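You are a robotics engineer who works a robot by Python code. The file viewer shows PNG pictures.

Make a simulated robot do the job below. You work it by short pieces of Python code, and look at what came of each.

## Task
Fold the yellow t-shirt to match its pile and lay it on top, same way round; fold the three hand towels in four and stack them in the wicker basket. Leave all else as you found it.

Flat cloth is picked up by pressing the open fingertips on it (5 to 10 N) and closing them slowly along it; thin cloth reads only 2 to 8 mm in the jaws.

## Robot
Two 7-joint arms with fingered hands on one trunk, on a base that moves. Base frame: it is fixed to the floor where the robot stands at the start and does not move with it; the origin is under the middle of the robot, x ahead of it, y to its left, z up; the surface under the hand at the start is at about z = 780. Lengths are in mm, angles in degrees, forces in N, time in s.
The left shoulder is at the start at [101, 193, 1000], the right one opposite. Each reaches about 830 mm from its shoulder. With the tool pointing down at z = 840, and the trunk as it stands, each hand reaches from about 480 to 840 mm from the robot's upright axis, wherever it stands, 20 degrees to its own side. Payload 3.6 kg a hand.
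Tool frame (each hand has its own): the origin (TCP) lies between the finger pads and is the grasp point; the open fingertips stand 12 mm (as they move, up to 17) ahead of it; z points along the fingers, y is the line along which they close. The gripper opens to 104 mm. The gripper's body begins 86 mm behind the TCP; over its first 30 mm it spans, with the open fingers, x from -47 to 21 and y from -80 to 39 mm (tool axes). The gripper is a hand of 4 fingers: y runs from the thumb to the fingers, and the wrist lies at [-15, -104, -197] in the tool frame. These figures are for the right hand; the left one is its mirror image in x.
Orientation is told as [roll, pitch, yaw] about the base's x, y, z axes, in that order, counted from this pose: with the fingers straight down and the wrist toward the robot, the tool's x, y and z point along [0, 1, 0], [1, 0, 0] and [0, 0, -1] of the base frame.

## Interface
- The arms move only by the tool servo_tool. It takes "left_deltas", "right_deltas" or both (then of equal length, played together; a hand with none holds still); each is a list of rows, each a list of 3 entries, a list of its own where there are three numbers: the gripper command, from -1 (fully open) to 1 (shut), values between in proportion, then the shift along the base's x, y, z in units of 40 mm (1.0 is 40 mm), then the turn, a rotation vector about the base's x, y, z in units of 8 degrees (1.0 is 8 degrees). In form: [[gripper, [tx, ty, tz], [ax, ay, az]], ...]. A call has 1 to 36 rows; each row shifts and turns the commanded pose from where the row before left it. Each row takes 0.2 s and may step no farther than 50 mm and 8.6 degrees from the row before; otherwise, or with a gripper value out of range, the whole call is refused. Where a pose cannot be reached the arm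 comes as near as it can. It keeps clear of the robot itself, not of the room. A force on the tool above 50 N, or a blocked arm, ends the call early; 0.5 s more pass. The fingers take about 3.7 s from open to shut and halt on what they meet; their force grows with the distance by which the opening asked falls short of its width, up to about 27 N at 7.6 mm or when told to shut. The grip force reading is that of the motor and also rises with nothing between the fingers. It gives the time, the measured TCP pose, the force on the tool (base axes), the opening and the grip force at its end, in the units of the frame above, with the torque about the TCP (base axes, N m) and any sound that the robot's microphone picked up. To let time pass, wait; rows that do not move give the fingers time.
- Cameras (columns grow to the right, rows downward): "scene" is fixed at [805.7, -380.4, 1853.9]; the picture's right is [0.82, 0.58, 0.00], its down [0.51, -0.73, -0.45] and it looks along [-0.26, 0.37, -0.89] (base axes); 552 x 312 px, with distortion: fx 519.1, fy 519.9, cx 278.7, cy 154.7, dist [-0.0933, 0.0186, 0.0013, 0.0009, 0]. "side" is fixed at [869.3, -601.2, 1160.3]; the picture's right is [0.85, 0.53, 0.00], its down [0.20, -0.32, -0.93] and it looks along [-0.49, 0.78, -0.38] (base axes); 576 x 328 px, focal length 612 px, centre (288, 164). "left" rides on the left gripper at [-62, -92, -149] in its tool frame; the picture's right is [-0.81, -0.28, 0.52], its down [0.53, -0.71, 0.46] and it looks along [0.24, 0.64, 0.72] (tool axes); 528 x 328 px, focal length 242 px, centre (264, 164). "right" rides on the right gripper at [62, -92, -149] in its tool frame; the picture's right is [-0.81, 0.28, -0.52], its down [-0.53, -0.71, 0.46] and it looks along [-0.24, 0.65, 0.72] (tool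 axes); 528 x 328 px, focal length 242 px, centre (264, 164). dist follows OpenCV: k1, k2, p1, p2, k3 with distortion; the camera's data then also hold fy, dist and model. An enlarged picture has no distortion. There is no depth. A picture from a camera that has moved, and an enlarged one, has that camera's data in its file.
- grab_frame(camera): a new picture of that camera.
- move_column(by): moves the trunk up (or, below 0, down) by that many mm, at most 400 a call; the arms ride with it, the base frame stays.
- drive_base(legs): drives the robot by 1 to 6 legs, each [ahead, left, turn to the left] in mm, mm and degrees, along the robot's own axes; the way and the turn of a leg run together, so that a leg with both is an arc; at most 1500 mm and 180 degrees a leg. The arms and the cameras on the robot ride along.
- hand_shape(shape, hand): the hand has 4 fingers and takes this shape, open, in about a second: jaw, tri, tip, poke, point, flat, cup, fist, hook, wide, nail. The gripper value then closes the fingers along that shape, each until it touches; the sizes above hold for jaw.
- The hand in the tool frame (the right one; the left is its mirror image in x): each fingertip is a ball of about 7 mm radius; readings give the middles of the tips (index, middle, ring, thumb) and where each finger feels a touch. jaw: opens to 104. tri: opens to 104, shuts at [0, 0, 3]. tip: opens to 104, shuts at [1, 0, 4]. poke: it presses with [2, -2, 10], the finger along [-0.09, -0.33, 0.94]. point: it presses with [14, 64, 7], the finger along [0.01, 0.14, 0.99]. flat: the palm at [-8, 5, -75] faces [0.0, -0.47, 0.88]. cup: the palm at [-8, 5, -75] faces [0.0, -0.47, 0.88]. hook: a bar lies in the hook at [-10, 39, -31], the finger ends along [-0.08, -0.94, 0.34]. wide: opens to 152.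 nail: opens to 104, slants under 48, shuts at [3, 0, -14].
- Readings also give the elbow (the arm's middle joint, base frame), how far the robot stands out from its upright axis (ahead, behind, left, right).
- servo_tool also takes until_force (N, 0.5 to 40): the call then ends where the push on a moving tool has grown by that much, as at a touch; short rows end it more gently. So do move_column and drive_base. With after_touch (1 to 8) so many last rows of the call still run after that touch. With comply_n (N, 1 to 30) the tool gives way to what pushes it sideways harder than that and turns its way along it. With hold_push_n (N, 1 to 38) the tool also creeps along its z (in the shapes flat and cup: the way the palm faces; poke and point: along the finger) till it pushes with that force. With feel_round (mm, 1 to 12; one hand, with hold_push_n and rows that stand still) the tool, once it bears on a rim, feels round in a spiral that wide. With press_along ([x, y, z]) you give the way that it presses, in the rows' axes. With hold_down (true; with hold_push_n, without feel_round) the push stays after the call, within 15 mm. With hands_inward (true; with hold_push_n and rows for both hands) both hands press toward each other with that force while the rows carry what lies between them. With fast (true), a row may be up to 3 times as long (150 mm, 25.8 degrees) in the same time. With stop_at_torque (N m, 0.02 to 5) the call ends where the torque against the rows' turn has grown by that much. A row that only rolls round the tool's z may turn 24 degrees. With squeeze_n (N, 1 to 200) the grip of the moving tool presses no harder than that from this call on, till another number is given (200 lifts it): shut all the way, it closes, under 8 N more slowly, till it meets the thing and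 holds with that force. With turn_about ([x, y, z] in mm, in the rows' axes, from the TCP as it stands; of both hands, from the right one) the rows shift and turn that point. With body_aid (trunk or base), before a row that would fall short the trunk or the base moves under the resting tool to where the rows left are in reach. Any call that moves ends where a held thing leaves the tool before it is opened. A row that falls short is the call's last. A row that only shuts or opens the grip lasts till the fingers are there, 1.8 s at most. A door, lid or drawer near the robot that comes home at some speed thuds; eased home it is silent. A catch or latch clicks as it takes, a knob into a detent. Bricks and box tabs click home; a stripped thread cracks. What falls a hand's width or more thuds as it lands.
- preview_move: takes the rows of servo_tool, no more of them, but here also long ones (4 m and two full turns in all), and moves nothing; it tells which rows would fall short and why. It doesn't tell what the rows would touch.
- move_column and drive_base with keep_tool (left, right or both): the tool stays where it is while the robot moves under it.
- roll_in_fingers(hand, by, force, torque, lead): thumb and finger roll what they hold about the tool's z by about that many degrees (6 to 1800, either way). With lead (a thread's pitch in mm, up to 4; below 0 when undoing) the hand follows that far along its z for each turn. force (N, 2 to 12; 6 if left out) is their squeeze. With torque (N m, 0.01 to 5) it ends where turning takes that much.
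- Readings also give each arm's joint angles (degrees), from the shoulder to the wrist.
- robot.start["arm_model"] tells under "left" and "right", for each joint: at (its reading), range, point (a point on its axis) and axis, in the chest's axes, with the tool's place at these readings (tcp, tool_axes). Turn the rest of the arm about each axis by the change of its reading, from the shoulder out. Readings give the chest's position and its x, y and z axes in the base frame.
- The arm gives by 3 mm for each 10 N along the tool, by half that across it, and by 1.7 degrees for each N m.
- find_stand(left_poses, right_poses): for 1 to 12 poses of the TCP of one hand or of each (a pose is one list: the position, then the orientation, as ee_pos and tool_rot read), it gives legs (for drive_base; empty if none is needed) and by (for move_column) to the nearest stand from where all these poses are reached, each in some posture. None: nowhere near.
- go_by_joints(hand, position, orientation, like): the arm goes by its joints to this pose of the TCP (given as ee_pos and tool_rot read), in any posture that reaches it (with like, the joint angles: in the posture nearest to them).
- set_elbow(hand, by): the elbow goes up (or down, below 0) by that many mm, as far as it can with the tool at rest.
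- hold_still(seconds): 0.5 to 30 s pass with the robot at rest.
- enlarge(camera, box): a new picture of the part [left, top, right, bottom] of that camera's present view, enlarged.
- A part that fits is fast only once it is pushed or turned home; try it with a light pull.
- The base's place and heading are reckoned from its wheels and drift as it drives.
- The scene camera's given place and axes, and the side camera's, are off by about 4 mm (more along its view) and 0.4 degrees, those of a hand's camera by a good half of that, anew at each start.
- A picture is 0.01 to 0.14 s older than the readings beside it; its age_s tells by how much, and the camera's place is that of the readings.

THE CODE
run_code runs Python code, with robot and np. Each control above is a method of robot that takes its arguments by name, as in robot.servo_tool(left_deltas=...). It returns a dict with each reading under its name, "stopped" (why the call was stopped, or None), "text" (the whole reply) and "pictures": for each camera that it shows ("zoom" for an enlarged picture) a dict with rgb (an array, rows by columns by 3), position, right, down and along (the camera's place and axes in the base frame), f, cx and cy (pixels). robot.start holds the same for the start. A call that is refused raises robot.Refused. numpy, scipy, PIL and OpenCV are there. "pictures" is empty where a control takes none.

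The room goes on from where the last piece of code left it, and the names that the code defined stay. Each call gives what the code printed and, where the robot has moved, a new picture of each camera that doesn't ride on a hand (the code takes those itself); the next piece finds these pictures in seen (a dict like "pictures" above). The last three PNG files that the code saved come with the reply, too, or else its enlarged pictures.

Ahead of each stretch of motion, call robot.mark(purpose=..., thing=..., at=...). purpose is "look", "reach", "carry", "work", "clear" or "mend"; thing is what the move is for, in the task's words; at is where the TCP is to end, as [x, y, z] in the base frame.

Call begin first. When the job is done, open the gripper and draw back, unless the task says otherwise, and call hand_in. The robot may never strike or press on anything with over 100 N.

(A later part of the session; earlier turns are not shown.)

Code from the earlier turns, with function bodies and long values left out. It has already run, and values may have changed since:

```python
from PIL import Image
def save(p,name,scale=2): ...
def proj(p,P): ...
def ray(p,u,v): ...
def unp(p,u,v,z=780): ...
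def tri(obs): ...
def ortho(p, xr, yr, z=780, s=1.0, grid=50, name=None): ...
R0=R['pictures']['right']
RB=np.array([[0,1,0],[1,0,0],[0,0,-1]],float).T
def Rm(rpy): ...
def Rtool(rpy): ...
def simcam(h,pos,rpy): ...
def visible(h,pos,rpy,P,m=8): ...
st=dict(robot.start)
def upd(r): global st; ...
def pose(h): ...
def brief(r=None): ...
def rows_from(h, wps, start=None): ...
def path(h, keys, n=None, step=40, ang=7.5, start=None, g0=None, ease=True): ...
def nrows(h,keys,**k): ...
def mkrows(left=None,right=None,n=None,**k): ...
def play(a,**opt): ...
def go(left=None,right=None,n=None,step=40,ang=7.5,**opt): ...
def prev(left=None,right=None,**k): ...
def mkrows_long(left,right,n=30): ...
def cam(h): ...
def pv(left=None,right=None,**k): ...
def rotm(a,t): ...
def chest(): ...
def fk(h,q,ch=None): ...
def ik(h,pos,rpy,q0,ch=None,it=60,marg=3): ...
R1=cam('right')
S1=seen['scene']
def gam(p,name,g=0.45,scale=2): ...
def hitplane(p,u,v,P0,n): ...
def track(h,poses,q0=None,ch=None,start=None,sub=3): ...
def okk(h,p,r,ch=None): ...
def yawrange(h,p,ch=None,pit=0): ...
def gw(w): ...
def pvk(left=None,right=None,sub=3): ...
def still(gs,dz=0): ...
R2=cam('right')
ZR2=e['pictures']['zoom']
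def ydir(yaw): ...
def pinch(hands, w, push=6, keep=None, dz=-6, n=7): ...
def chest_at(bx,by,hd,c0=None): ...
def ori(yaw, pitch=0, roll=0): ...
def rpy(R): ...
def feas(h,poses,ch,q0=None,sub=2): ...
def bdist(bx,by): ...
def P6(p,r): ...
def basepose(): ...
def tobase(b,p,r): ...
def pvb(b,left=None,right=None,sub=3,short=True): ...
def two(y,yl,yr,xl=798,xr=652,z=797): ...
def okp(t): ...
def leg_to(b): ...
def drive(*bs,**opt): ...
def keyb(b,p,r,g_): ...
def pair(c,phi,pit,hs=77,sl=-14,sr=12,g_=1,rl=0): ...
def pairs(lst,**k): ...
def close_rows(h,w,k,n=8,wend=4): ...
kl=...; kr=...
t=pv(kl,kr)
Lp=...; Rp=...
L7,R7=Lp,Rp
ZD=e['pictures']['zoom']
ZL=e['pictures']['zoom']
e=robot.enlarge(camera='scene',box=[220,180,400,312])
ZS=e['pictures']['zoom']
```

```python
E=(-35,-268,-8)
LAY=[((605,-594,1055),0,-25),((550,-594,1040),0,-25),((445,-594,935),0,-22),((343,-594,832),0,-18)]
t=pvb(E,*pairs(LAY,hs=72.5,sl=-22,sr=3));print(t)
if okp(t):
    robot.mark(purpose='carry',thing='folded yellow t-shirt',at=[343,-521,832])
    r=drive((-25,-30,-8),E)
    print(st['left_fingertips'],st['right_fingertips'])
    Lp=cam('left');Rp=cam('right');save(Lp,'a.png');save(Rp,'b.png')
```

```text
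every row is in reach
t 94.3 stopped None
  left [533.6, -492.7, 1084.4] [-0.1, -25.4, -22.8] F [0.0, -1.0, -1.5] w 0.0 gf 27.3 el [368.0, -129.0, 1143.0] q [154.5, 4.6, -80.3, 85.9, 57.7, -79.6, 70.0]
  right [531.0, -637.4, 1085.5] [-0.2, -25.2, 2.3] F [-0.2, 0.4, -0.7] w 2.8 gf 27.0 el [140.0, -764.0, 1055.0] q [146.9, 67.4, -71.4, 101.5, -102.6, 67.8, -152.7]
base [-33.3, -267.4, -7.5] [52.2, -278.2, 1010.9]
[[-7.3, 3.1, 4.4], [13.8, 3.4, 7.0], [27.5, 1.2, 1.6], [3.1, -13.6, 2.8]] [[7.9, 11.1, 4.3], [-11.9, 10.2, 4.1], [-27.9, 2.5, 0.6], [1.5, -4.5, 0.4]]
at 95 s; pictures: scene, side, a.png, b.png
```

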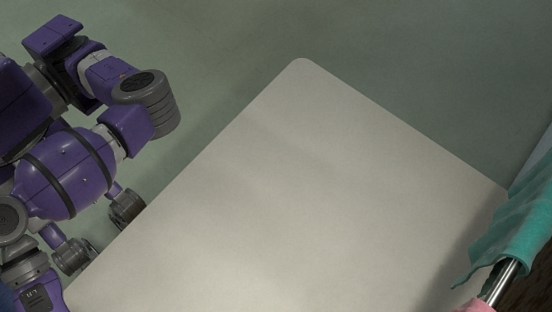

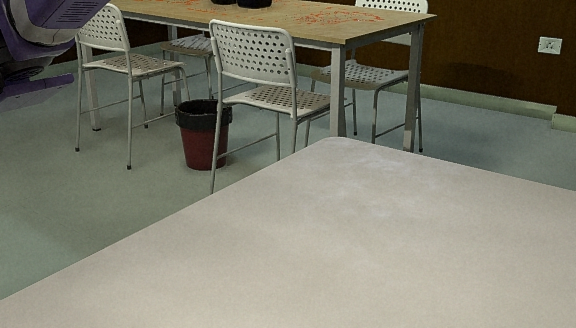

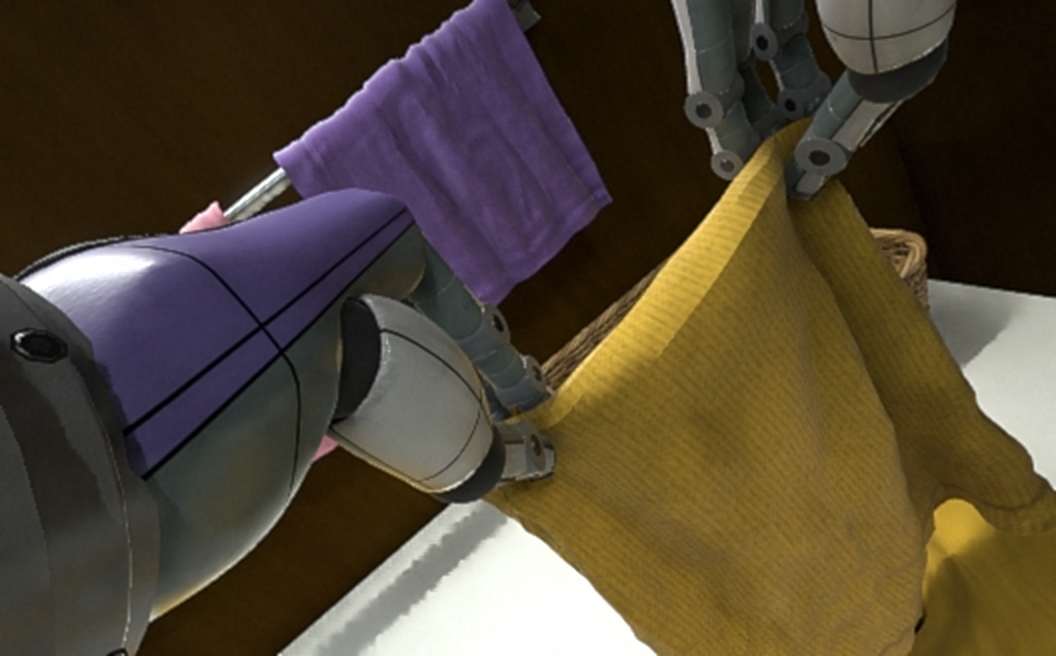

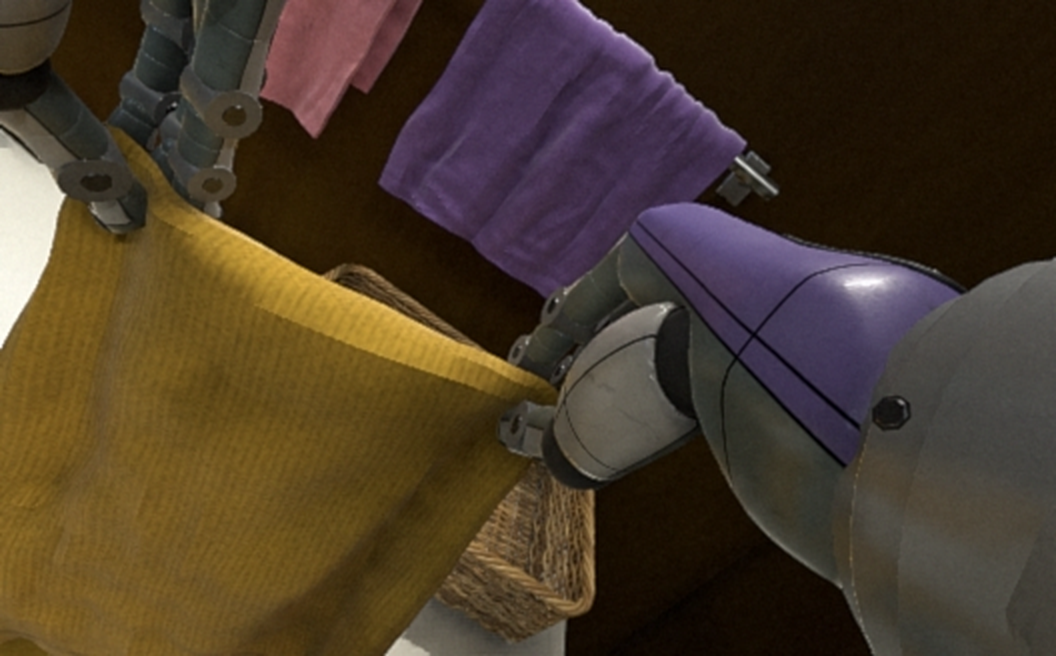

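```python
L8,R8=Lp,Rp
print('rim FR',tri([(L8,924/2,238/2),(R8,590/2,608/2)]),unp(L8,924/2,238/2,880),unp(R8,590/2,608/2,880))
print('table right edge',unp(R8,566/2,640/2,781),unp(L8,1050/2,297/2,781),unp(L8,940/2,281/2,781),'before',unp(R1,280,327,781),unp(R1,283,200,781))
print('table back',unp(L8,280/2,655/2,781),unp(L8,450/2,505/2,781),'before',unp(R0,318,105,781),unp(R0,200,3,781))
print('pile shoulder R',unp(L8,955/2,499/2,803),'before',unp(R1,454/2,354/2,803), tri([(L8,955/2,499/2),(R1,454/2,354/2)]))
print('purple BL',tri([(R8,379/2,183/2),(R0,837/2,182/2)]),'BR',tri([(L8,611/2,201/2),(R1,626/2,59/2)]),'pink BR',tri([(R8,316/2,138/2),(R0,782/2,131/2)]))
print('purple TR',tri([(L8,508/2,0),(R8,745/2,145/2)]))
ortho(L8,(400,800),(-900,-450),z=803,s=2,name='a.png')
e=robot.enlarge(camera='right',box=[120,0,400,170]); ZR8=e['pictures']['zoom']; gam(ZR8,'b.png',0.7)
e=robot.enlarge(camera='left',box=[80,0,330,170]); ZL8=e['pictures']['zoom']; gam(ZL8,'c.png',0.7)
```

```text
rim FR (array([ 656.1, -847.1,  877.5]), [1.2932956058327256, 1.2932956058327048]) [ 652.  -843.2  880. ] [ 655.5 -845.6  880. ]
table right edge [ 695.1 -897.1  781. ] [ 604.6 -888.9  781. ] [ 691.3 -894.2  781. ] before [ 292.2 -868.   781. ] [ 568.7 -892.5  781. ]
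table back [1043.4    3.5  781. ] [1023.9 -318.7  781. ] before [1007.3 -390.7  781. ] [1046.3    7.2  781. ]
pile shoulder R [ 550.3 -668.   803. ] before [ 556.2 -689.7  803. ] (array([ 512.1, -632.6,  879.7]), [2.053686279603172, 2.053686279603285])
purple BL (array([ 902.5, -476.2,  998.8]), [1.8209687320858818, 1.82096873208594]) BR (array([ 803.8, -694.4, 1037.2]), [4.570418636480475, 4.570418636480421]) pink BR (array([ 908.2, -399.2,  997.6]), [1.7128916610034248, 1.7128916610031406])
purple TR (array([ 864.5, -742.1, 1243.7]), [4.146484415369337, 4.1464844153696205])
at 95 s; pictures: a.png, b.png, c.png
```

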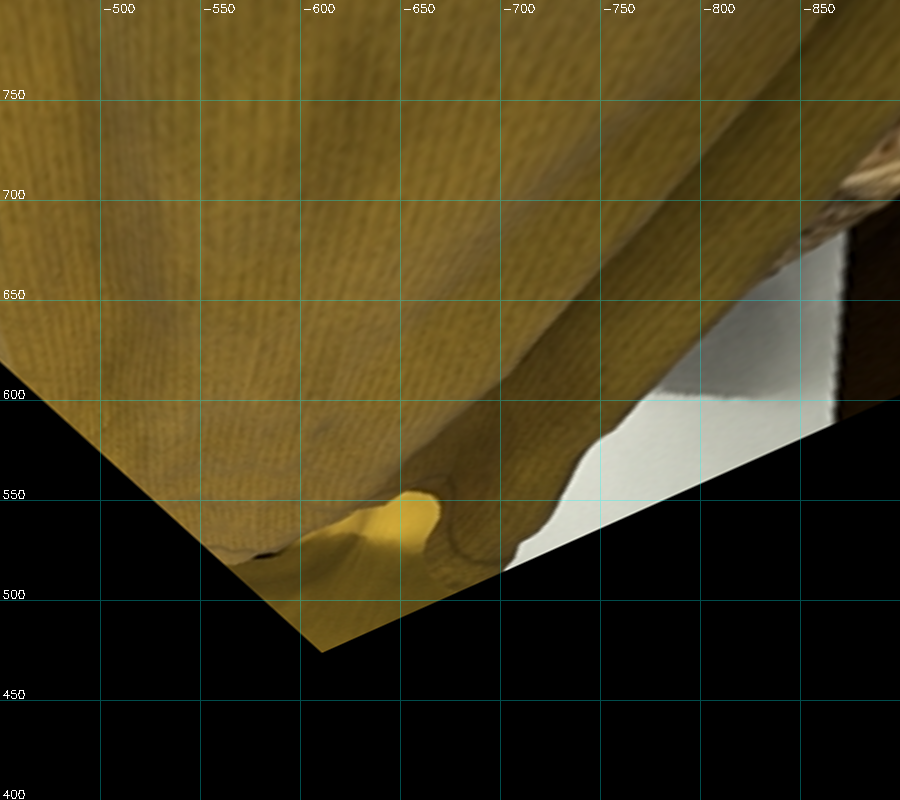

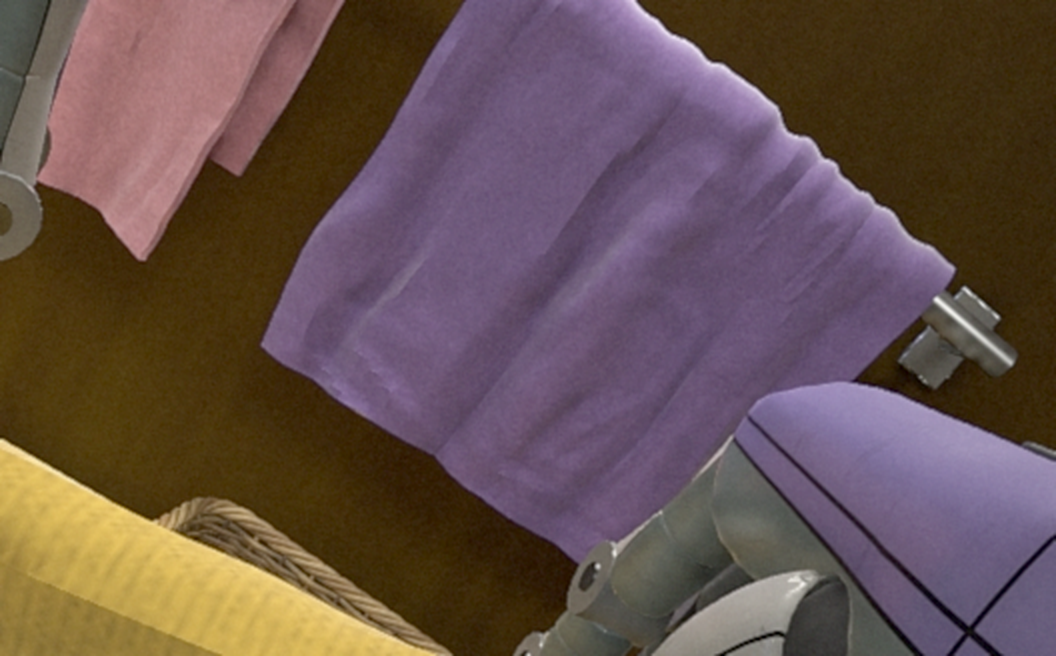

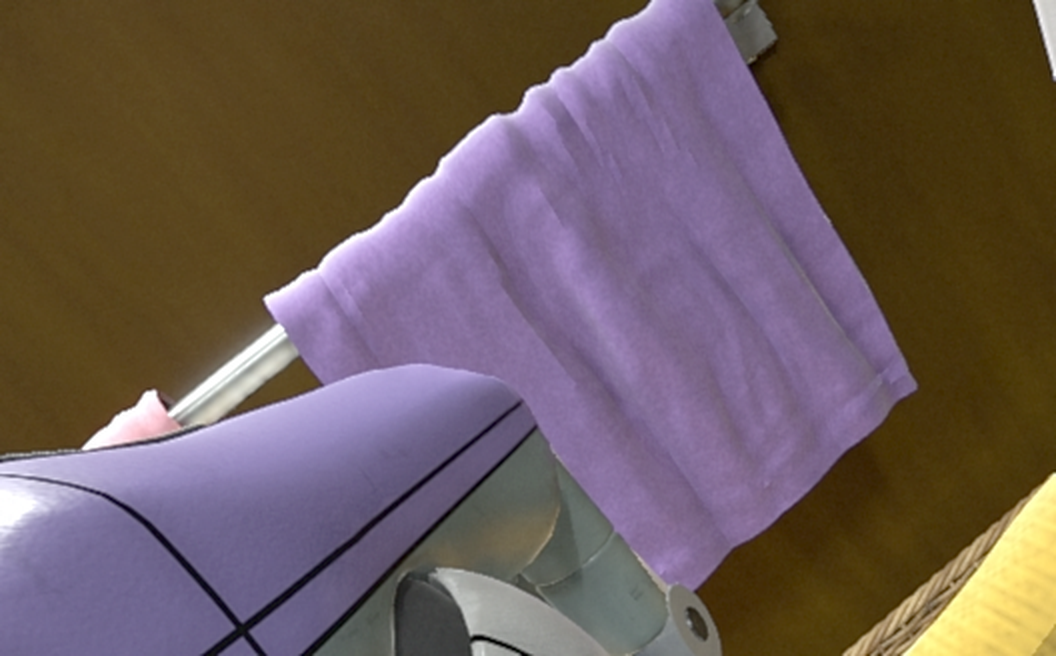

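```python
kl,kr=pairs([((590,-588,1075),0,-25),((607,-592,1048),0,-25),((552,-592,1030),0,-25),((470,-592,955),0,-22)],hs=72.5,sl=-22,sr=3)
t=pv(kl,kr);print(t)
if okp(t):
    go(left=kl,right=kr,step=16)
    Lp=cam('left');Rp=cam('right');save(Lp,'a.png');save(Rp,'b.png')
```

```text
every row is in reach
t 99.4 stopped None
  left [469.9, -519.4, 954.8] [0.1, -22.0, -21.9] F [-0.1, -1.0, -0.8] w 0.0 gf 26.9 el [382.0, -160.0, 1095.0] q [145.8, -0.6, -87.7, 100.3, 48.9, -86.7, 89.2]
  right [469.7, -664.6, 955.0] [-0.1, -22.0, 3.0] F [-0.2, 0.9, -0.7] w 2.6 gf 26.6 el [42.0, -784.0, 1009.0] q [130.5, 87.6, -72.6, 119.9, -104.9, 53.1, -151.7]
at 100 s; pictures: scene, side, a.png, b.png
```

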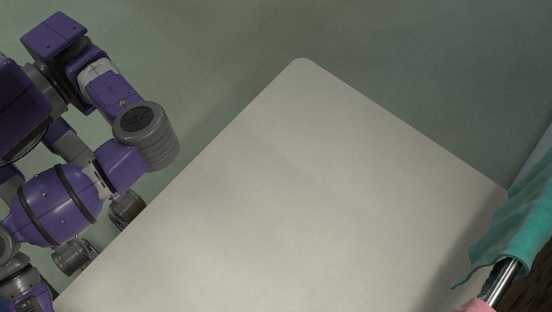

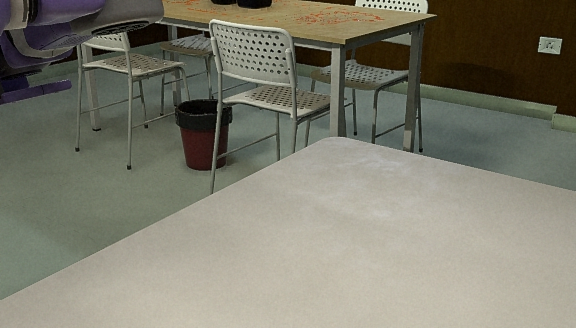

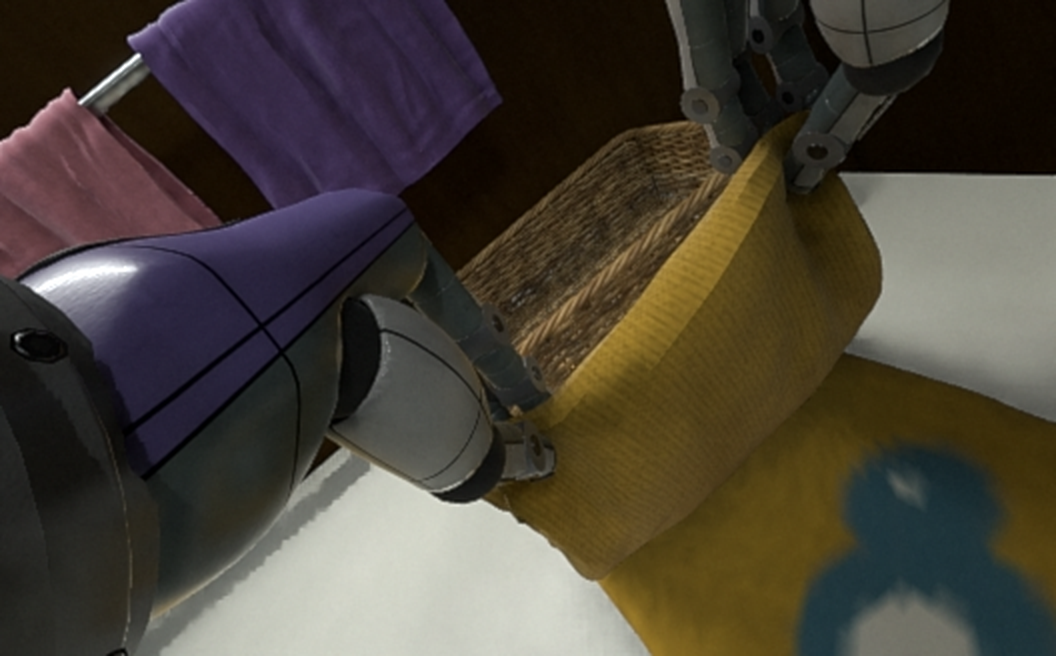

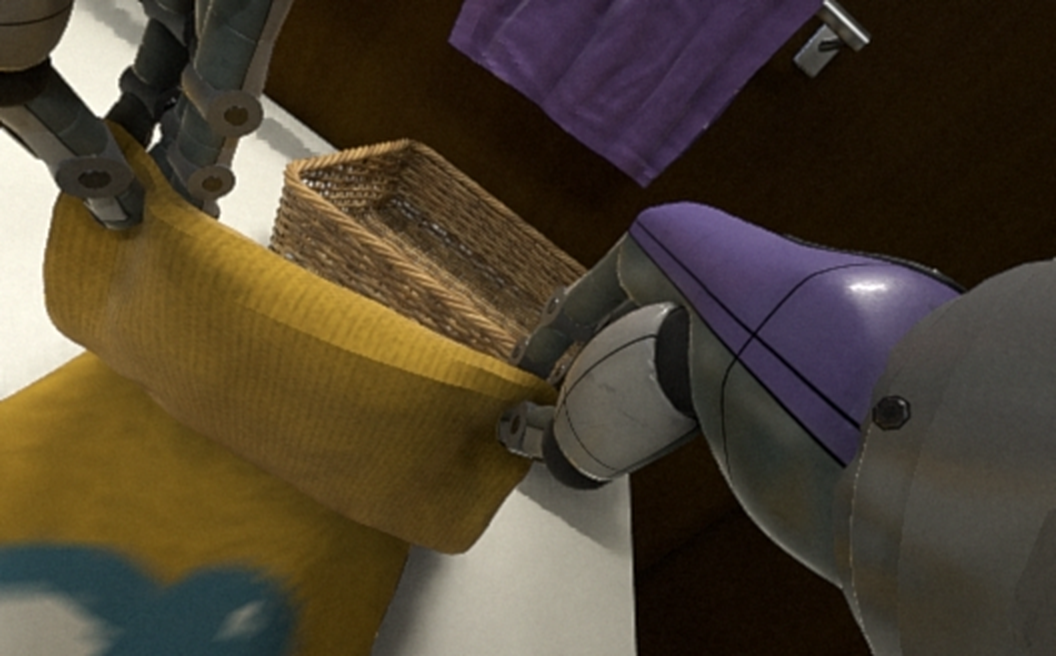

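```python
L9,R9=Lp,Rp
X,e_=tri([(L9,905/2,487/2),(R9,240/2,622/2)]);print('spot now',X,e_,'before',unp(R1,388/2,468/2,X[2]))
zz=X[2]
print('edges now L',unp(L9,603/2,582/2,zz),unp(L9,650/2,652/2,zz),unp(R9,3/2,398/2,zz),'R',unp(L9,850/2,353/2,zz),unp(L9,1050/2,418/2,zz),unp(R9,408/2,546/2,zz),unp(R9,376/2,650/2,zz))
print('before',[unp(R1,u/2,v/2,zz) for u,v in((243,275),(150,593),(290,611),(432,592),(454,354),(306,273),(415,318))])
print('purple BR',tri([(L9,502/2,99/2),(R9,646/2,186/2)]),'BL',tri([(R9,449/2,41/2),(R0,837/2,182/2)]),'TL',tri([(L9,130/2,38/2),(L8,275/2,157/2)]))
print('basket FL rim',unp(R9,287/2,170/2,880),'far-left',unp(R9,410/2,141/2,880),'far right',unp(L9,628/2,130/2,880))
```

```text
spot now [ 435.9 -622.8  807. ] [0.967864895745024, 0.9678648957451313] before [ 431.9 -631.4  807. ]
edges now L [ 515.7 -481.6  807. ] [ 468.1 -481.1  807. ] [ 475.6 -482.1  807. ] R [ 503.7 -683.6  807. ] [ 412.  -682.8  807. ] [ 507.2 -681.6  807. ] [ 450.5 -684.8  807. ]
before [array([ 548.6, -489.6,  807. ]), array([ 342.4, -498.6,  807. ]), array([ 333.1, -576.7,  807. ]), array([ 344.8, -685.4,  807. ]), array([ 553.8, -686.7,  807. ]), array([ 572.2, -531.6,  807. ]), array([ 574.6, -637.4,  807. ])]
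purple BR (array([ 902.4, -739. , 1012.8]), [3.1652700884684046, 3.16527008846838]) BL (array([ 902.5, -476.8,  997.4]), [0.43983677647981456, 0.4398367764799465]) TL (array([ 912. , -480.7, 1262.4]), [1.3128256675094416, 1.3128256675093921])
basket FL rim [ 675.5 -472.8  880. ] far-left [ 922.4 -487.5  880. ] far right [ 924.7 -869.3  880. ]
at 100 s; pictures: none, as the robot has not moved
```

```python
kl,kr=pairs([((415,-585,897),0,-21),((357,-583,838),0,-20)],hs=73,sl=-20,sr=3)
t=pv(kl,kr);print(t)
if okp(t):
    go(left=kl,right=kr,step=16)
    Lp=cam('left');Rp=cam('right');save(Lp,'a.png');save(Rp,'b.png')
```

```text
every row is in reach
t 102.4 stopped None
  left [356.8, -510.0, 838.3] [-0.3, -20.0, -19.9] F [0.8, -1.2, 0.0] w 0.0 gf 26.6 el [380.0, -211.0, 1030.0] q [134.5, -10.0, -95.4, 116.1, 40.2, -104.0, 110.6]
  right [356.8, -655.8, 838.6] [0.2, -20.0, 2.9] F [0.2, 0.4, 0.2] w 2.6 gf 26.9 el [-86.0, -757.0, 1004.0] q [124.6, 112.2, -89.9, 140.9, -118.9, 34.6, -146.6]
at 103 s; pictures: scene, side, a.png, b.png
```

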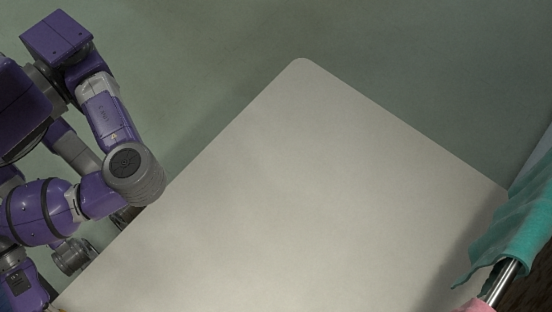

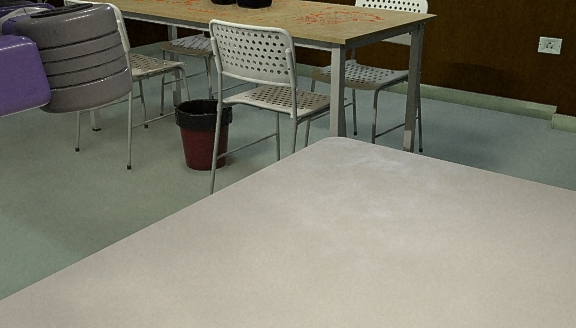

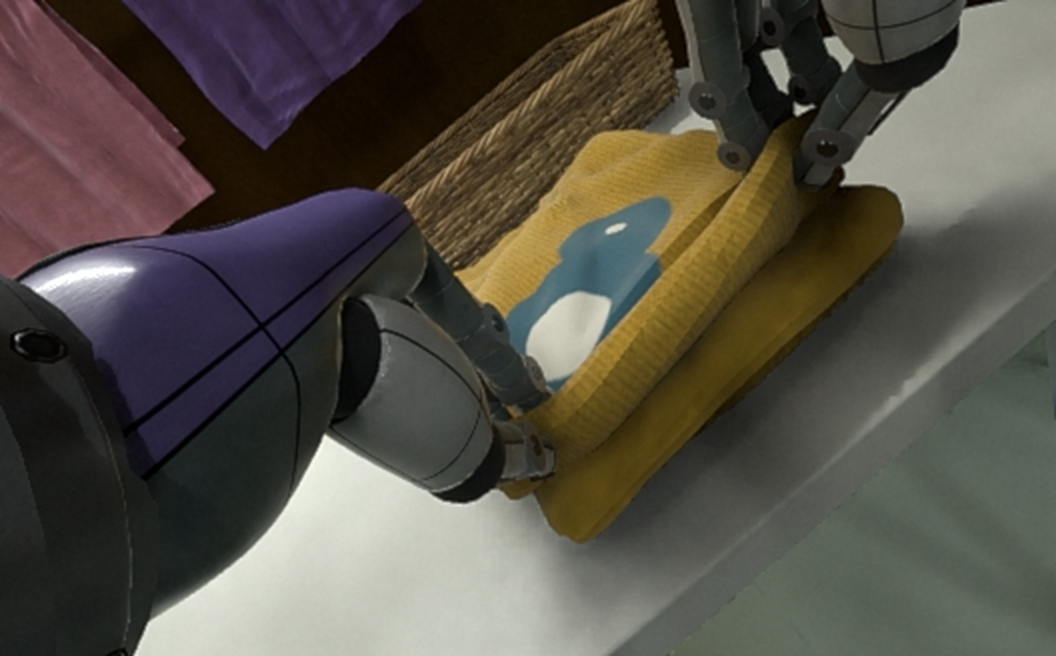

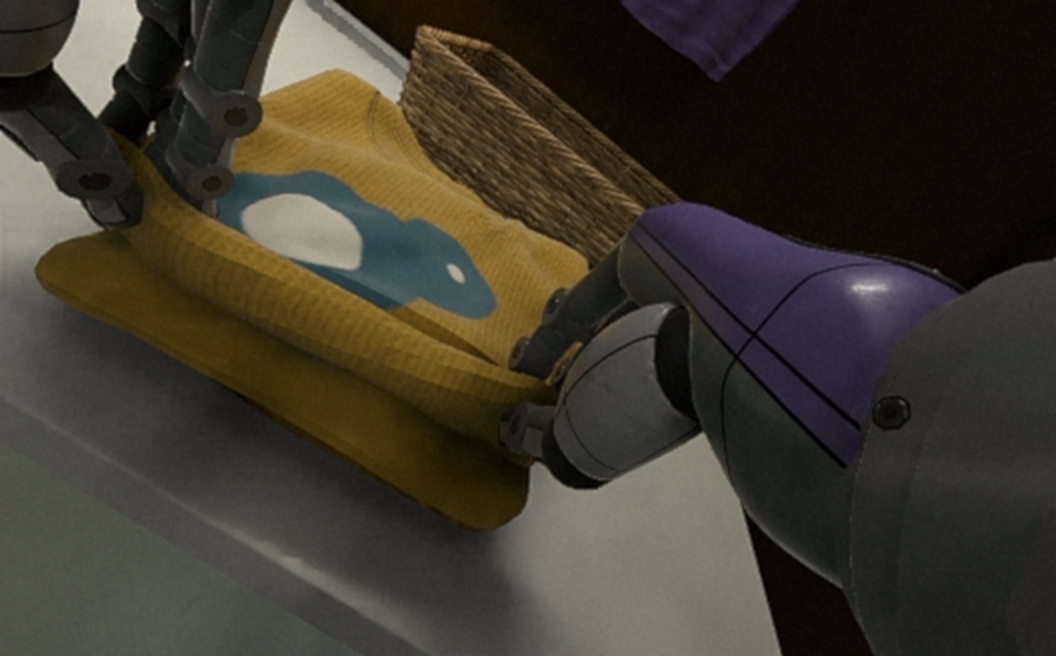

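```python
print('spot',tri([(Lp,615/2,228/2),(Rp,456/2,272/2)]))
print('pile near-left',tri([(Lp,575/2,542/2),(Rp,36/2,272/2)]),'near-right',tri([(Lp,902/2,215/2),(Rp,492/2,530/2)]))
print('far R shoulder',tri([(Lp,600/2,133/2),(Rp,578/2,252/2)]), unp(Rp,337/2,70/2,830))
a=ortho(Lp,(280,640),(-740,-420),z=820,s=2);b=ortho(Rp,(280,640),(-740,-420),z=820,s=2);Image.fromarray(np.hstack([a,b])).save('c.png')
```

```text
spot (array([ 428.1, -605.1,  837.4]), [1.3735583374347362, 1.3735583374347542])
pile near-left (array([ 347.2, -487.7,  785.5]), [0.20026957734176137, 0.20026957734179704]) near-right (array([ 333.2, -668.8,  805. ]), [0.36826583161434123, 0.36826583161422316])
far R shoulder (array([ 506.7, -661.2,  857.4]), [1.4692246289094437, 1.469224628909722]) [ 593.9 -455.2  830. ]
at 103 s; pictures: c.png
```

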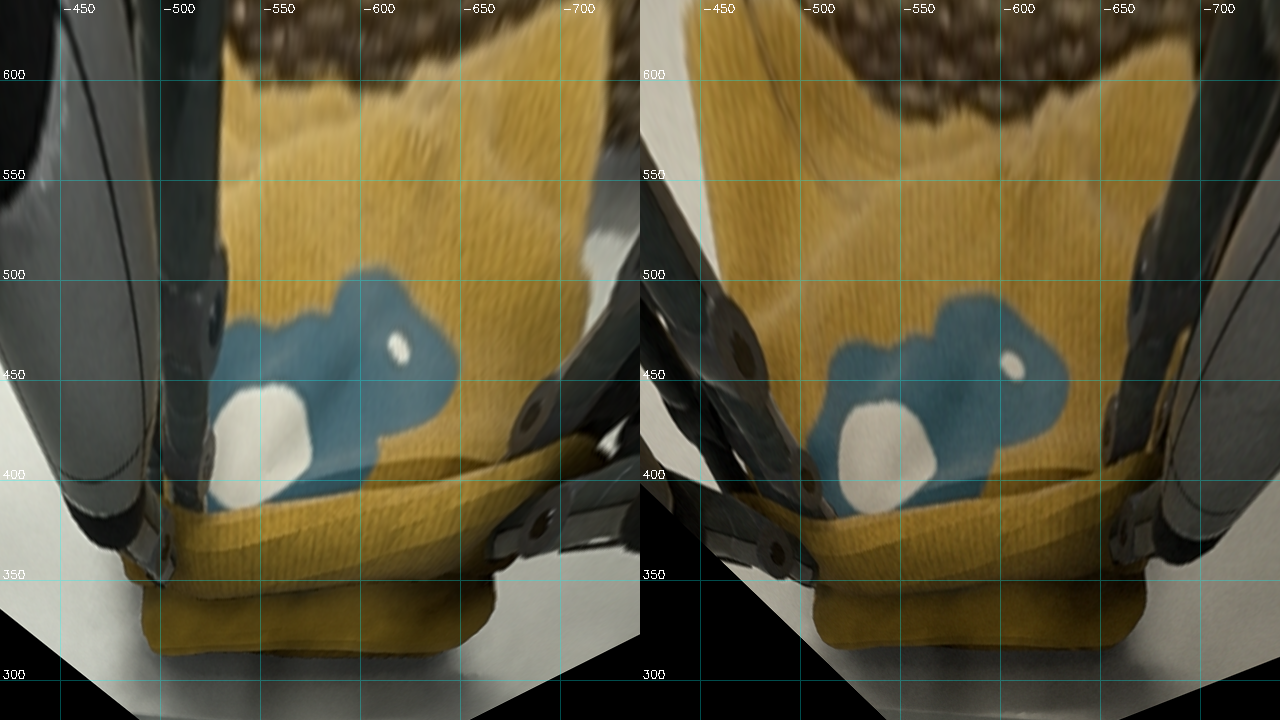

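```python
robot.mark(purpose='clear',thing='folded yellow t-shirt',at=[400,-500,980])
g8=gw(36)
kl,kr=pairs([((348,-583,846),0,-19)],hs=73,sl=-20,sr=3,g_=g8)
print(pv(kl,kr));go(left=kl,right=kr,n=5)
kl=[((355,-505,885),rpy(ori(-20,-18)),g8),((430,-420,985),rpy(ori(-35,-8)),g8)];kr=[((355,-657,885),rpy(ori(3,-18)),g8),((440,-690,985),rpy(ori(5,-5)),g8)]
print(pv(kl,kr));go(left=kl,right=kr,step=32)
Lp=cam('left');Rp=cam('right');save(Lp,'a.png');save(Rp,'b.png')
a=ortho(Lp,(280,640),(-740,-420),z=830,s=2);b=ortho(Rp,(280,640),(-740,-420),z=830,s=2);Image.fromarray(np.hstack([a,b])).save('c.png')
```

```text
every row is in reach
t 104.7 stopped None
  left [347.9, -510.1, 845.9] [0.4, -19.1, -20.6] F [0.0, -0.2, -0.8] w 34.1 gf 0.0 el [378.0, -214.0, 1033.0] q [135.1, -10.7, -93.5, 116.3, 42.3, -105.2, 109.6]
  right [347.7, -656.1, 845.5] [0.1, -18.7, 2.9] F [-0.1, -0.2, -0.2] w 33.1 gf 0.2 el [-93.0, -753.0, 1007.0] q [123.9, 113.6, -86.9, 141.6, -114.2, 36.4, -149.5]
every row is in reach
t 106.6 stopped None
  left [429.9, -419.9, 985.7] [-0.1, -7.9, -34.7] F [-0.2, -0.3, -0.1] w 36.4 gf 0.1 el [390.0, -59.0, 1093.0] q [144.5, 17.8, -73.9, 113.1, 70.8, -87.1, 69.2]
  right [440.7, -689.5, 985.5] [-0.1, -5.2, 5.1] F [-0.2, -0.4, 0.4] w 33.7 gf 0.1 el [84.0, -781.0, 1020.0] q [133.3, 79.4, -62.6, 105.9, -90.6, 80.2, -165.2]
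at 107 s; pictures: scene, side, a.png, b.png, c.png
```

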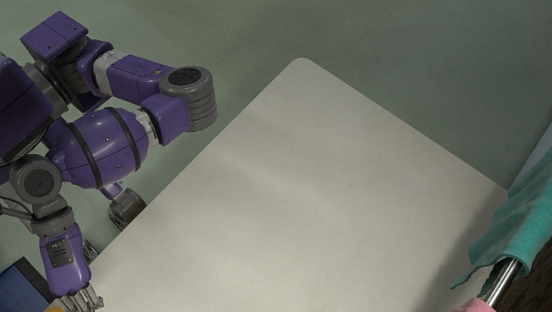

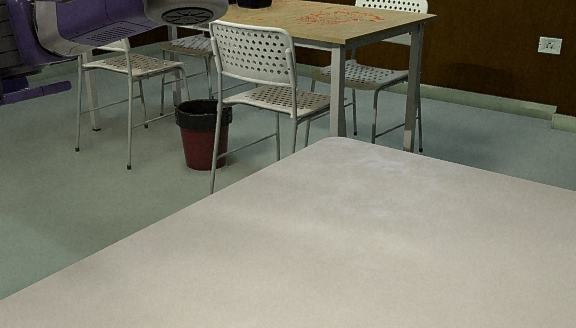

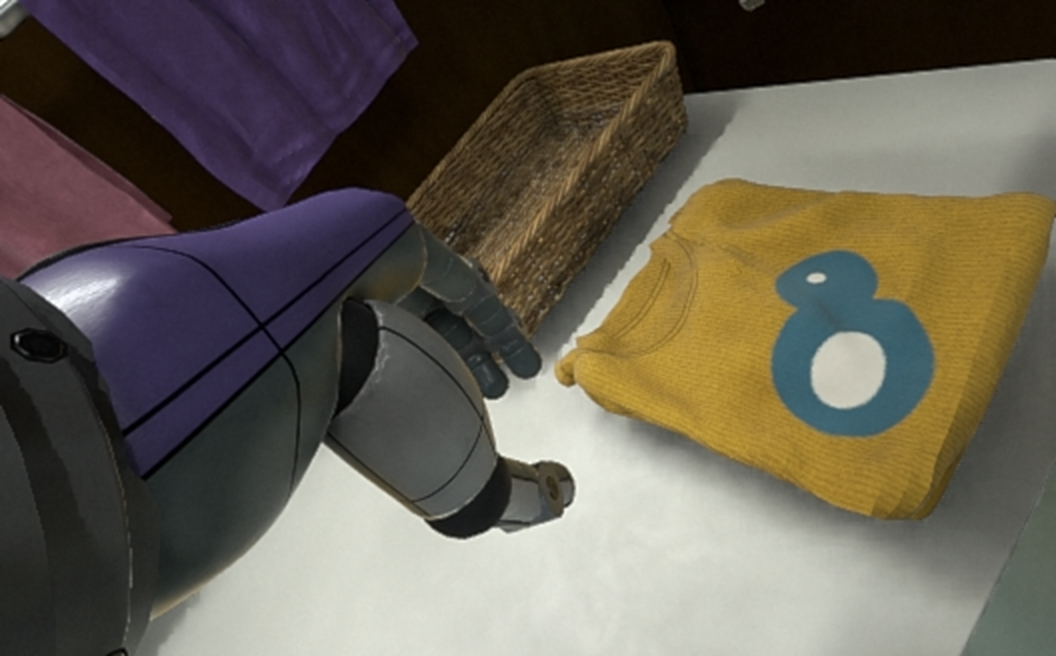

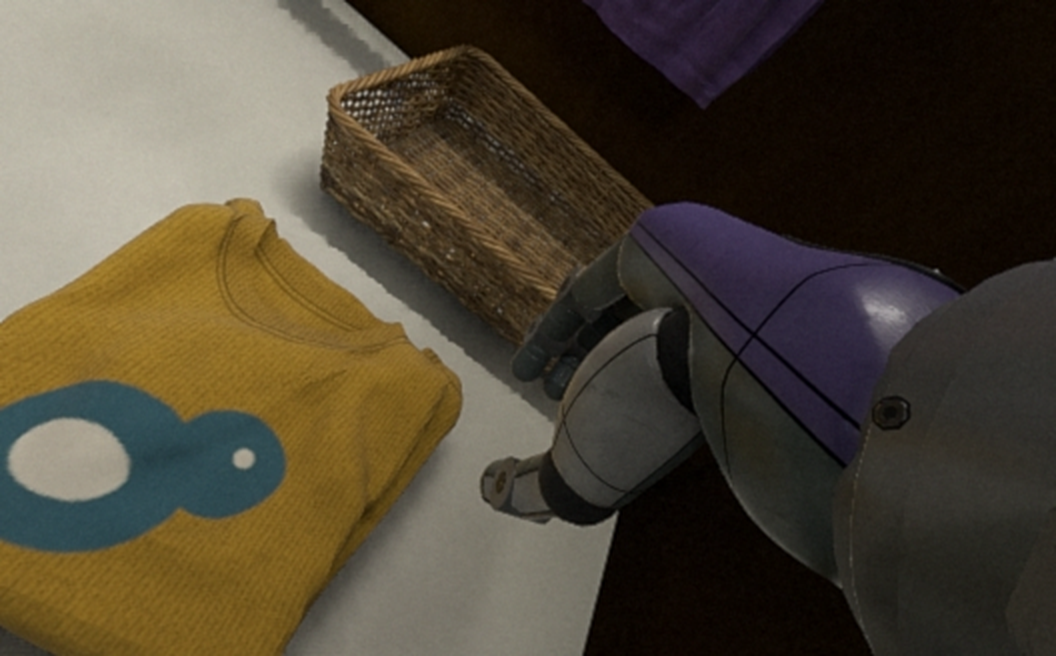

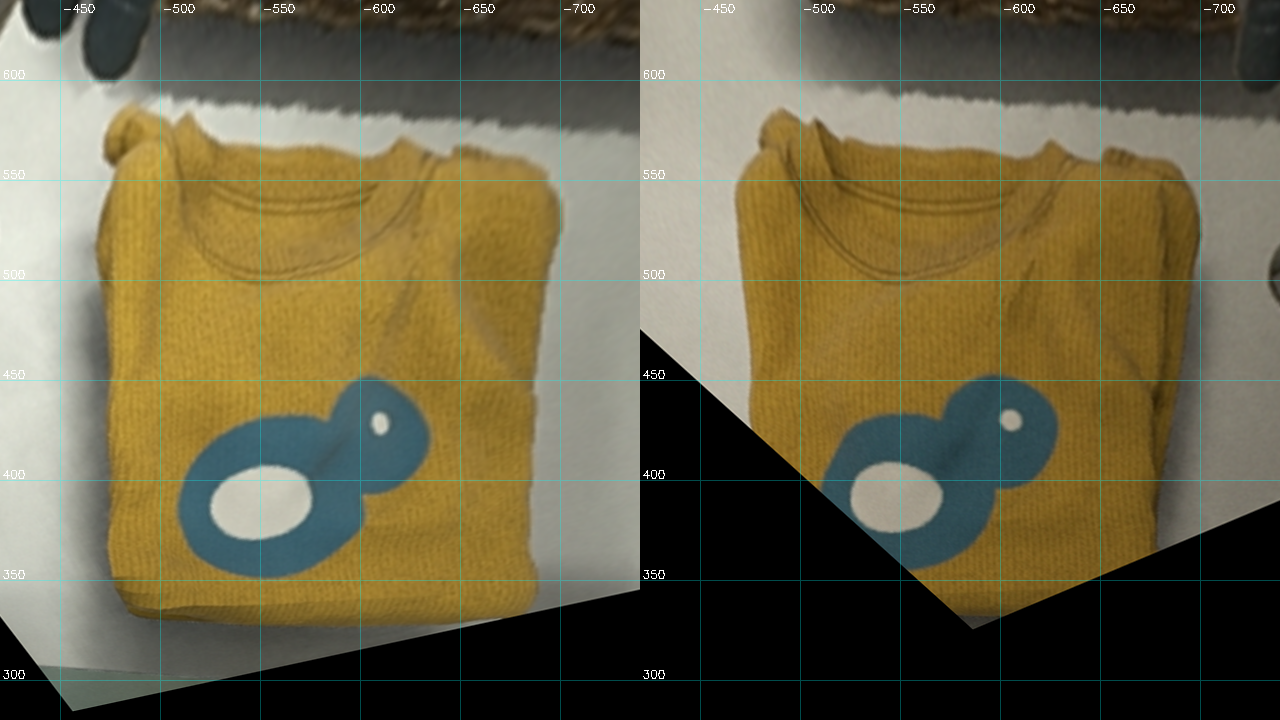

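```python
L10,R10=Lp,Rp
for nm,a,b in(('spot',(817,278),(243,459)),('big',(848,370),(69,459)),('collar R tip',(651,246),(402,324)),('collar L tip',(577,338),(273,219)),('hem L',(557,368),(240,200)),('neck',(690,300),(270,333))):
    print(nm,tri([(L10,a[0]/2,a[1]/2),(R10,b[0]/2,b[1]/2)]))
e=robot.enlarge(camera='right',box=[70,80,260,328]); gam(e['pictures']['zoom'],'a.png',0.8)
e=robot.enlarge(camera='left',box=[260,70,528,280]); gam(e['pictures']['zoom'],'b.png',0.9)
print('basket rim',[unp(R10,u/2,v/2,880) for u,v in((331,95),(468,47))],[unp(L10,u/2,v/2,880) for u,v in((520,72),(673,43))])
print('basket floor',[unp(R10,u/2,v/2,790) for u,v in((440,108),(324,187))],[unp(L10,u/2,v/2,790) for u,v in((565,135),(686,128))])
```

```text
spot (array([ 426.5, -605.8,  836.2]), [1.0442473424776622, 1.0442473424775853])
big (array([ 388.4, -547.8,  834.1]), [1.604059162929007, 1.604059162928969])
collar R tip (array([ 577.6, -626.3,  820.9]), [0.048461719154353246, 0.04846171915429524])
collar L tip (array([ 573.7, -510.9,  839.1]), [0.6602223555357201, 0.660222355535628])
hem L (array([ 579.3, -482.4,  831.2]), [2.456334565332684, 2.4563345653329])
neck (array([ 496.9, -567.8,  840.1]), [0.7055899093440767, 0.7055899093438193])
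basket rim [array([ 678.2, -473.6,  880. ]), array([ 927.2, -489.4,  880. ])] [array([ 938.2, -870.3,  880. ]), array([ 653.4, -845.2,  880. ])]
basket floor [array([ 936.1, -490.5,  790. ]), array([ 682.5, -491.1,  790. ])] [array([ 875.4, -832.3,  790. ]), array([ 660.6, -822.4,  790. ])]
at 107 s; pictures: a.png, b.png
```

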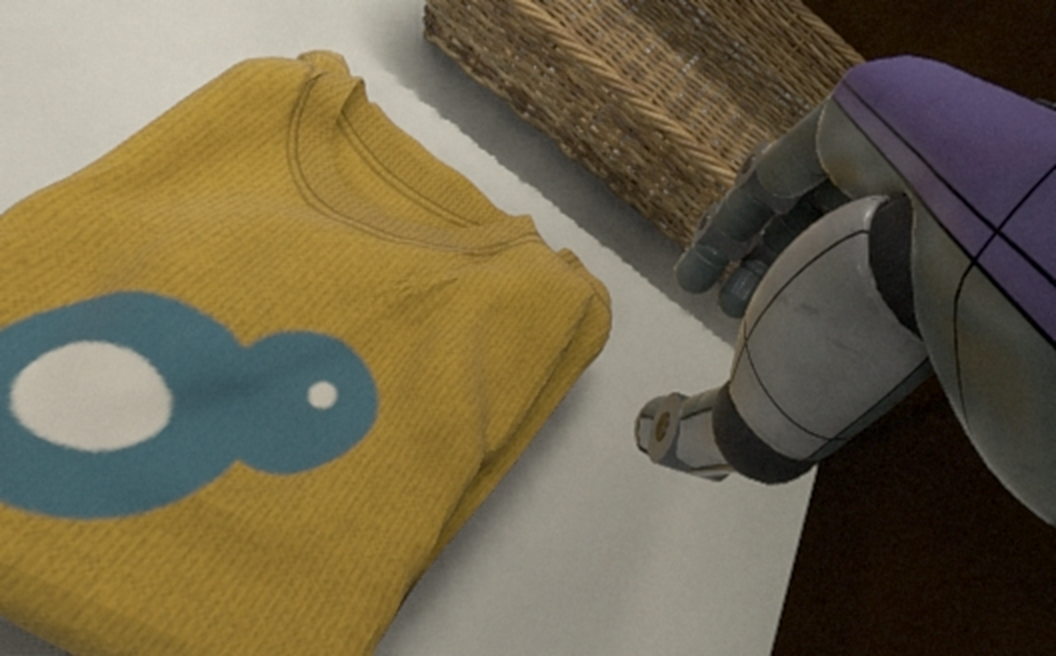

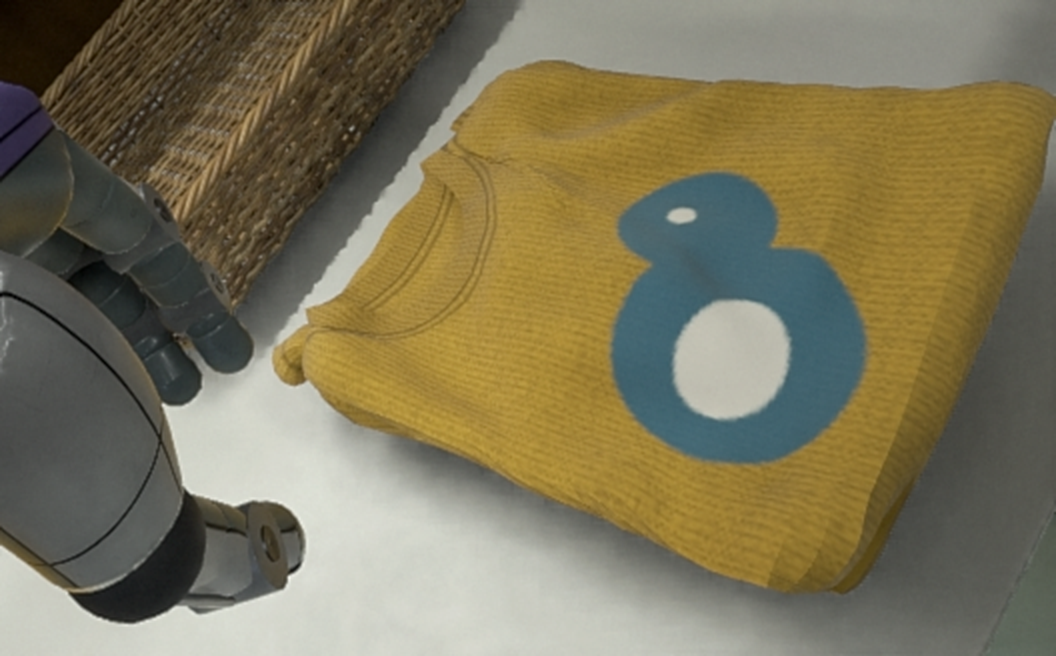

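```python
fl=np.array([(x,y,0) for x in range(-50,351,50) for y in range(-800,-449,50)],float)
def unocc(c,P):
    t=(781-c[2])/(P[:,2]-c[2]);X=c+(P-c)*t[:,None]
    return X[:,0]<335.4+(X[:,1]+32.3)*0.06-5
res=[]
for h in('left','right'):
  p0,r0=pose(h)
  for x in(250,300,350,400):
    for dy in(-60,0,60):
      for z in(985,1050):
        for dyaw in(0,-25,-50,25,50):
          for pit in(-8,10,25):
            p=np.array([x,p0[1]+dy,z]);r=rpy(ori(r0[2]+dyaw,pit))
            v=(visible(h,p,r,fl)&unocc(simcam(h,p,r)['position'],fl)).mean()
            res.append((v-np.linalg.norm(p-p0)/1500-(abs(dyaw)+abs(pit+8))/600,v,h,p,r))
res.sort(key=lambda a:-a[0]);c=0
for s_,v,h,p,r in res[:80]:
    q,ep,er=ik(h,p,r,st[h+'_joint angles'])
    if ep<2 and er<1:
        print(round(s_,2),round(v,2),h,p,np.round(r),pv(**{h:[(p,r,g8)]})[:90]);c+=1
        if c>7:break
```

```text
0.88 1.0 left [ 350.  -419.9  985. ] [  0.  10. -60.] left hand would fall short: row 2, 3, 4, 5 (row 2: the arm would meet the robot's body; sh
0.87 1.0 left [ 300.  -479.9  985. ] [  0.  10. -35.] left hand would fall short: row 1, 2, 3, 4 (row 1: the arm would meet the robot's body; sh
0.87 1.0 left [ 300.  -419.9 1050. ] [  0.  10. -35.] left hand would fall short: row 1, 2, 3, 4 (row 1: the arm would meet the robot's body; sh
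0.87 1.0 left [ 300.  -479.9 1050. ] [  0.  10. -35.] left hand would fall short: row 1, 2, 3, 4, 5 (row 1: the arm would meet the robot's body;
0.86 1.0 left [ 350.  -479.9  985. ] [  0.  10. -60.] left hand would fall short: row 2, 3, 4, 5 (row 2: the arm would meet the robot's body; sh
0.86 1.0 left [ 350.  -359.9  985. ] [  0.  10. -60.] left hand would fall short: row 2, 3, 4, 5 (row 2: the arm would meet the robot's body; sh
0.86 1.0 left [ 350.  -419.9 1050. ] [  0.  10. -60.] left hand would fall short: row 1, 2, 3, 4, 5 (row 1: the arm would meet the robot's body;
0.86 1.0 left [ 300.  -419.9  985. ] [ -0.  25. -35.] left hand would fall short: row 1, 2, 3, 4, 5 (row 1: the arm would meet the robot's body;
at 107 s; pictures: scene, side
```

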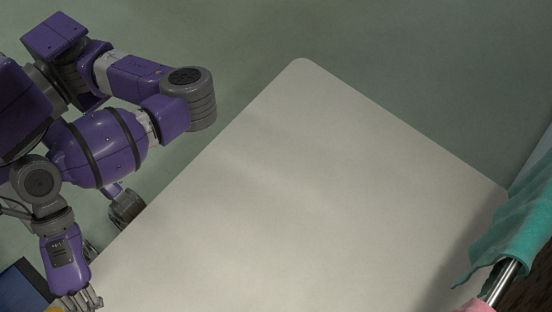

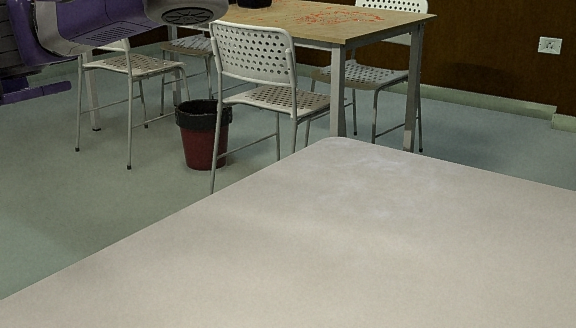

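```python
def hs_ori(h,alpha=0,beta=50,phi=0):
    s=1 if h=='left' else -1
    return Rm((0,0,phi))@Rm((0,alpha,0))@Rm((0,0,-s*beta))@Rm((0,-90,0))@Rm((0,0,s*90))
print(hs_ori('left')@RB, hs_ori('left',90)@RB)
ch=chest_at(0,0,0)
def seq(h,Xr,yc,beta,hw=120,x0=470):
    s=1 if h=='left' else -1;y=yc+s*hw
    return [((600,s*250,1000),Rm((0,-45,0))@Rm((0,0,s*40))),((Xr-80,y+s*70,1020),hs_ori(h,0,beta)),((Xr,y,1020),hs_ori(h,0,beta)),((Xr-130,y,1090),hs_ori(h,10,beta)),((Xr-290,y,1200),hs_ori(h,25,beta)),((Xr-400,y,1265),hs_ori(h,35,beta)),
            ((x0,y,1240),hs_ori(h,35,beta)),((x0+235,y,1015),hs_ori(h,45,beta)),((x0+120,y,905),hs_ori(h,65,beta)),((x0+15,y,810),hs_ori(h,80,beta))]
for beta in(35,50):
 for Xr,yc in((780,0),(820,0),(780,-150)):
  for h in('left','right'):
    o=track(h,seq(h,Xr,yc,beta),ch=ch,sub=4)
    print(beta,Xr,yc,h,[f'{e[1]:.0f}/{e[2]:.0f}' for e in o])
    if Xr==780 and yc==0 and beta==50:
        for e in o:print('    ',np.round(e[0]))
```

```text
[[ 0.   0.8  0.6]
 [ 0.   0.6 -0.8]
 [-1.   0.  -0. ]] [[-1.   0.  -0. ]
 [ 0.   0.6 -0.8]
 [-0.  -0.8 -0.6]]
35 780 0 left ['0/0', '0/0', '0/0', '0/0', '0/0', '40/9', '7/2', '0/0', '0/0', '0/0']
35 780 0 right ['0/0', '30/7', '12/5', '0/0', '0/0', '40/9', '7/2', '0/0', '0/0', '0/0']
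35 820 0 left ['0/0', '0/0', '0/0', '0/0', '0/0', '29/7', '7/2', '0/0', '0/0', '0/0']
35 820 0 right ['0/0', '27/7', '10/4', '0/0', '0/0', '29/7', '7/2', '0/0', '0/0', '0/0']
35 780 -150 left ['0/0', '0/0', '0/0', '0/0', '9/2', '52/12', '17/4', '0/0', '0/0', '12/3']
35 780 -150 right ['0/0', '0/0', '4/2', '0/0', '0/0', '28/6', '0/0', '0/0', '0/0', '0/0']
50 780 0 left ['0/0', '0/0', '0/0', '0/0', '0/0', '6/1', '0/0', '0/0', '0/0', '0/0']
     [132.  61. -78. 131.  24. -97. 109.]
     [107.  61. -63. 108.  11. -33. 158.]
     [112.  41. -65.  88.   9. -33. 155.]
     [126.  55. -65. 118.  36. -59. 151.]
     [152.  55. -53. 124.  79. -92. 150.]
     [ 167.   47.  -45.  113.   99. -112.  156.]
     [ 159.   46.  -50.  109.   88. -105.  148.]
     [129.  41. -64.  89.  68. -76. 130.]
     [121.  51. -65. 109.  79. -85. 143.]
     [112.  59. -69. 124.  84. -85. 153.]
50 780 0 right ['0/0', '0/0', '0/0', '0/0', '0/0', '6/1', '0/0', '0/0', '0/0', '0/0']
     [ 120.   59.  -65.  131. -159.   99.  -77.]
     [  93.   55.  -43.  108. -161.   36.  -39.]
     [  92.   25.  -28.   88. -161.   40.  -67.]
     [  96.   33.  -23.  118. -150.   77.  -59.]
     [ 134.   40.  -28.  124. -112.  112.  -36.]
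     [167.  47. -45. 113. -81. 112. -24.]
     [159.  46. -50. 109. -92. 105. -32.]
     [ 129.   41.  -64.   89. -112.   76.  -50.]
     [ 121.   51.  -65.  109. -101.   85.  -37.]
     [112.  59. -69. 124. -96.  85. -27.]
50 820 0 left ['0/0', '0/0', '0/0', '0/0', '0/0', '0/0', '0/0', '0/0', '0/0', '0/0']
50 820 0 right ['0/0', '0/0', '0/0', '0/0', '0/0', '0/0', '0/0', '0/0', '0/0', '0/0']
50 780 -150 left ['0/0', '0/0', '0/0', '0/0', '0/0', '15/3', '0/0', '0/0', '0/0', '0/0']
50 780 -150 right ['0/0', '0/0', '0/0', '0/0', '0/0', '3/1', '0/0', '0/0', '0/0', '0/0']
at 107 s; pictures: none, as the robot has not moved
```

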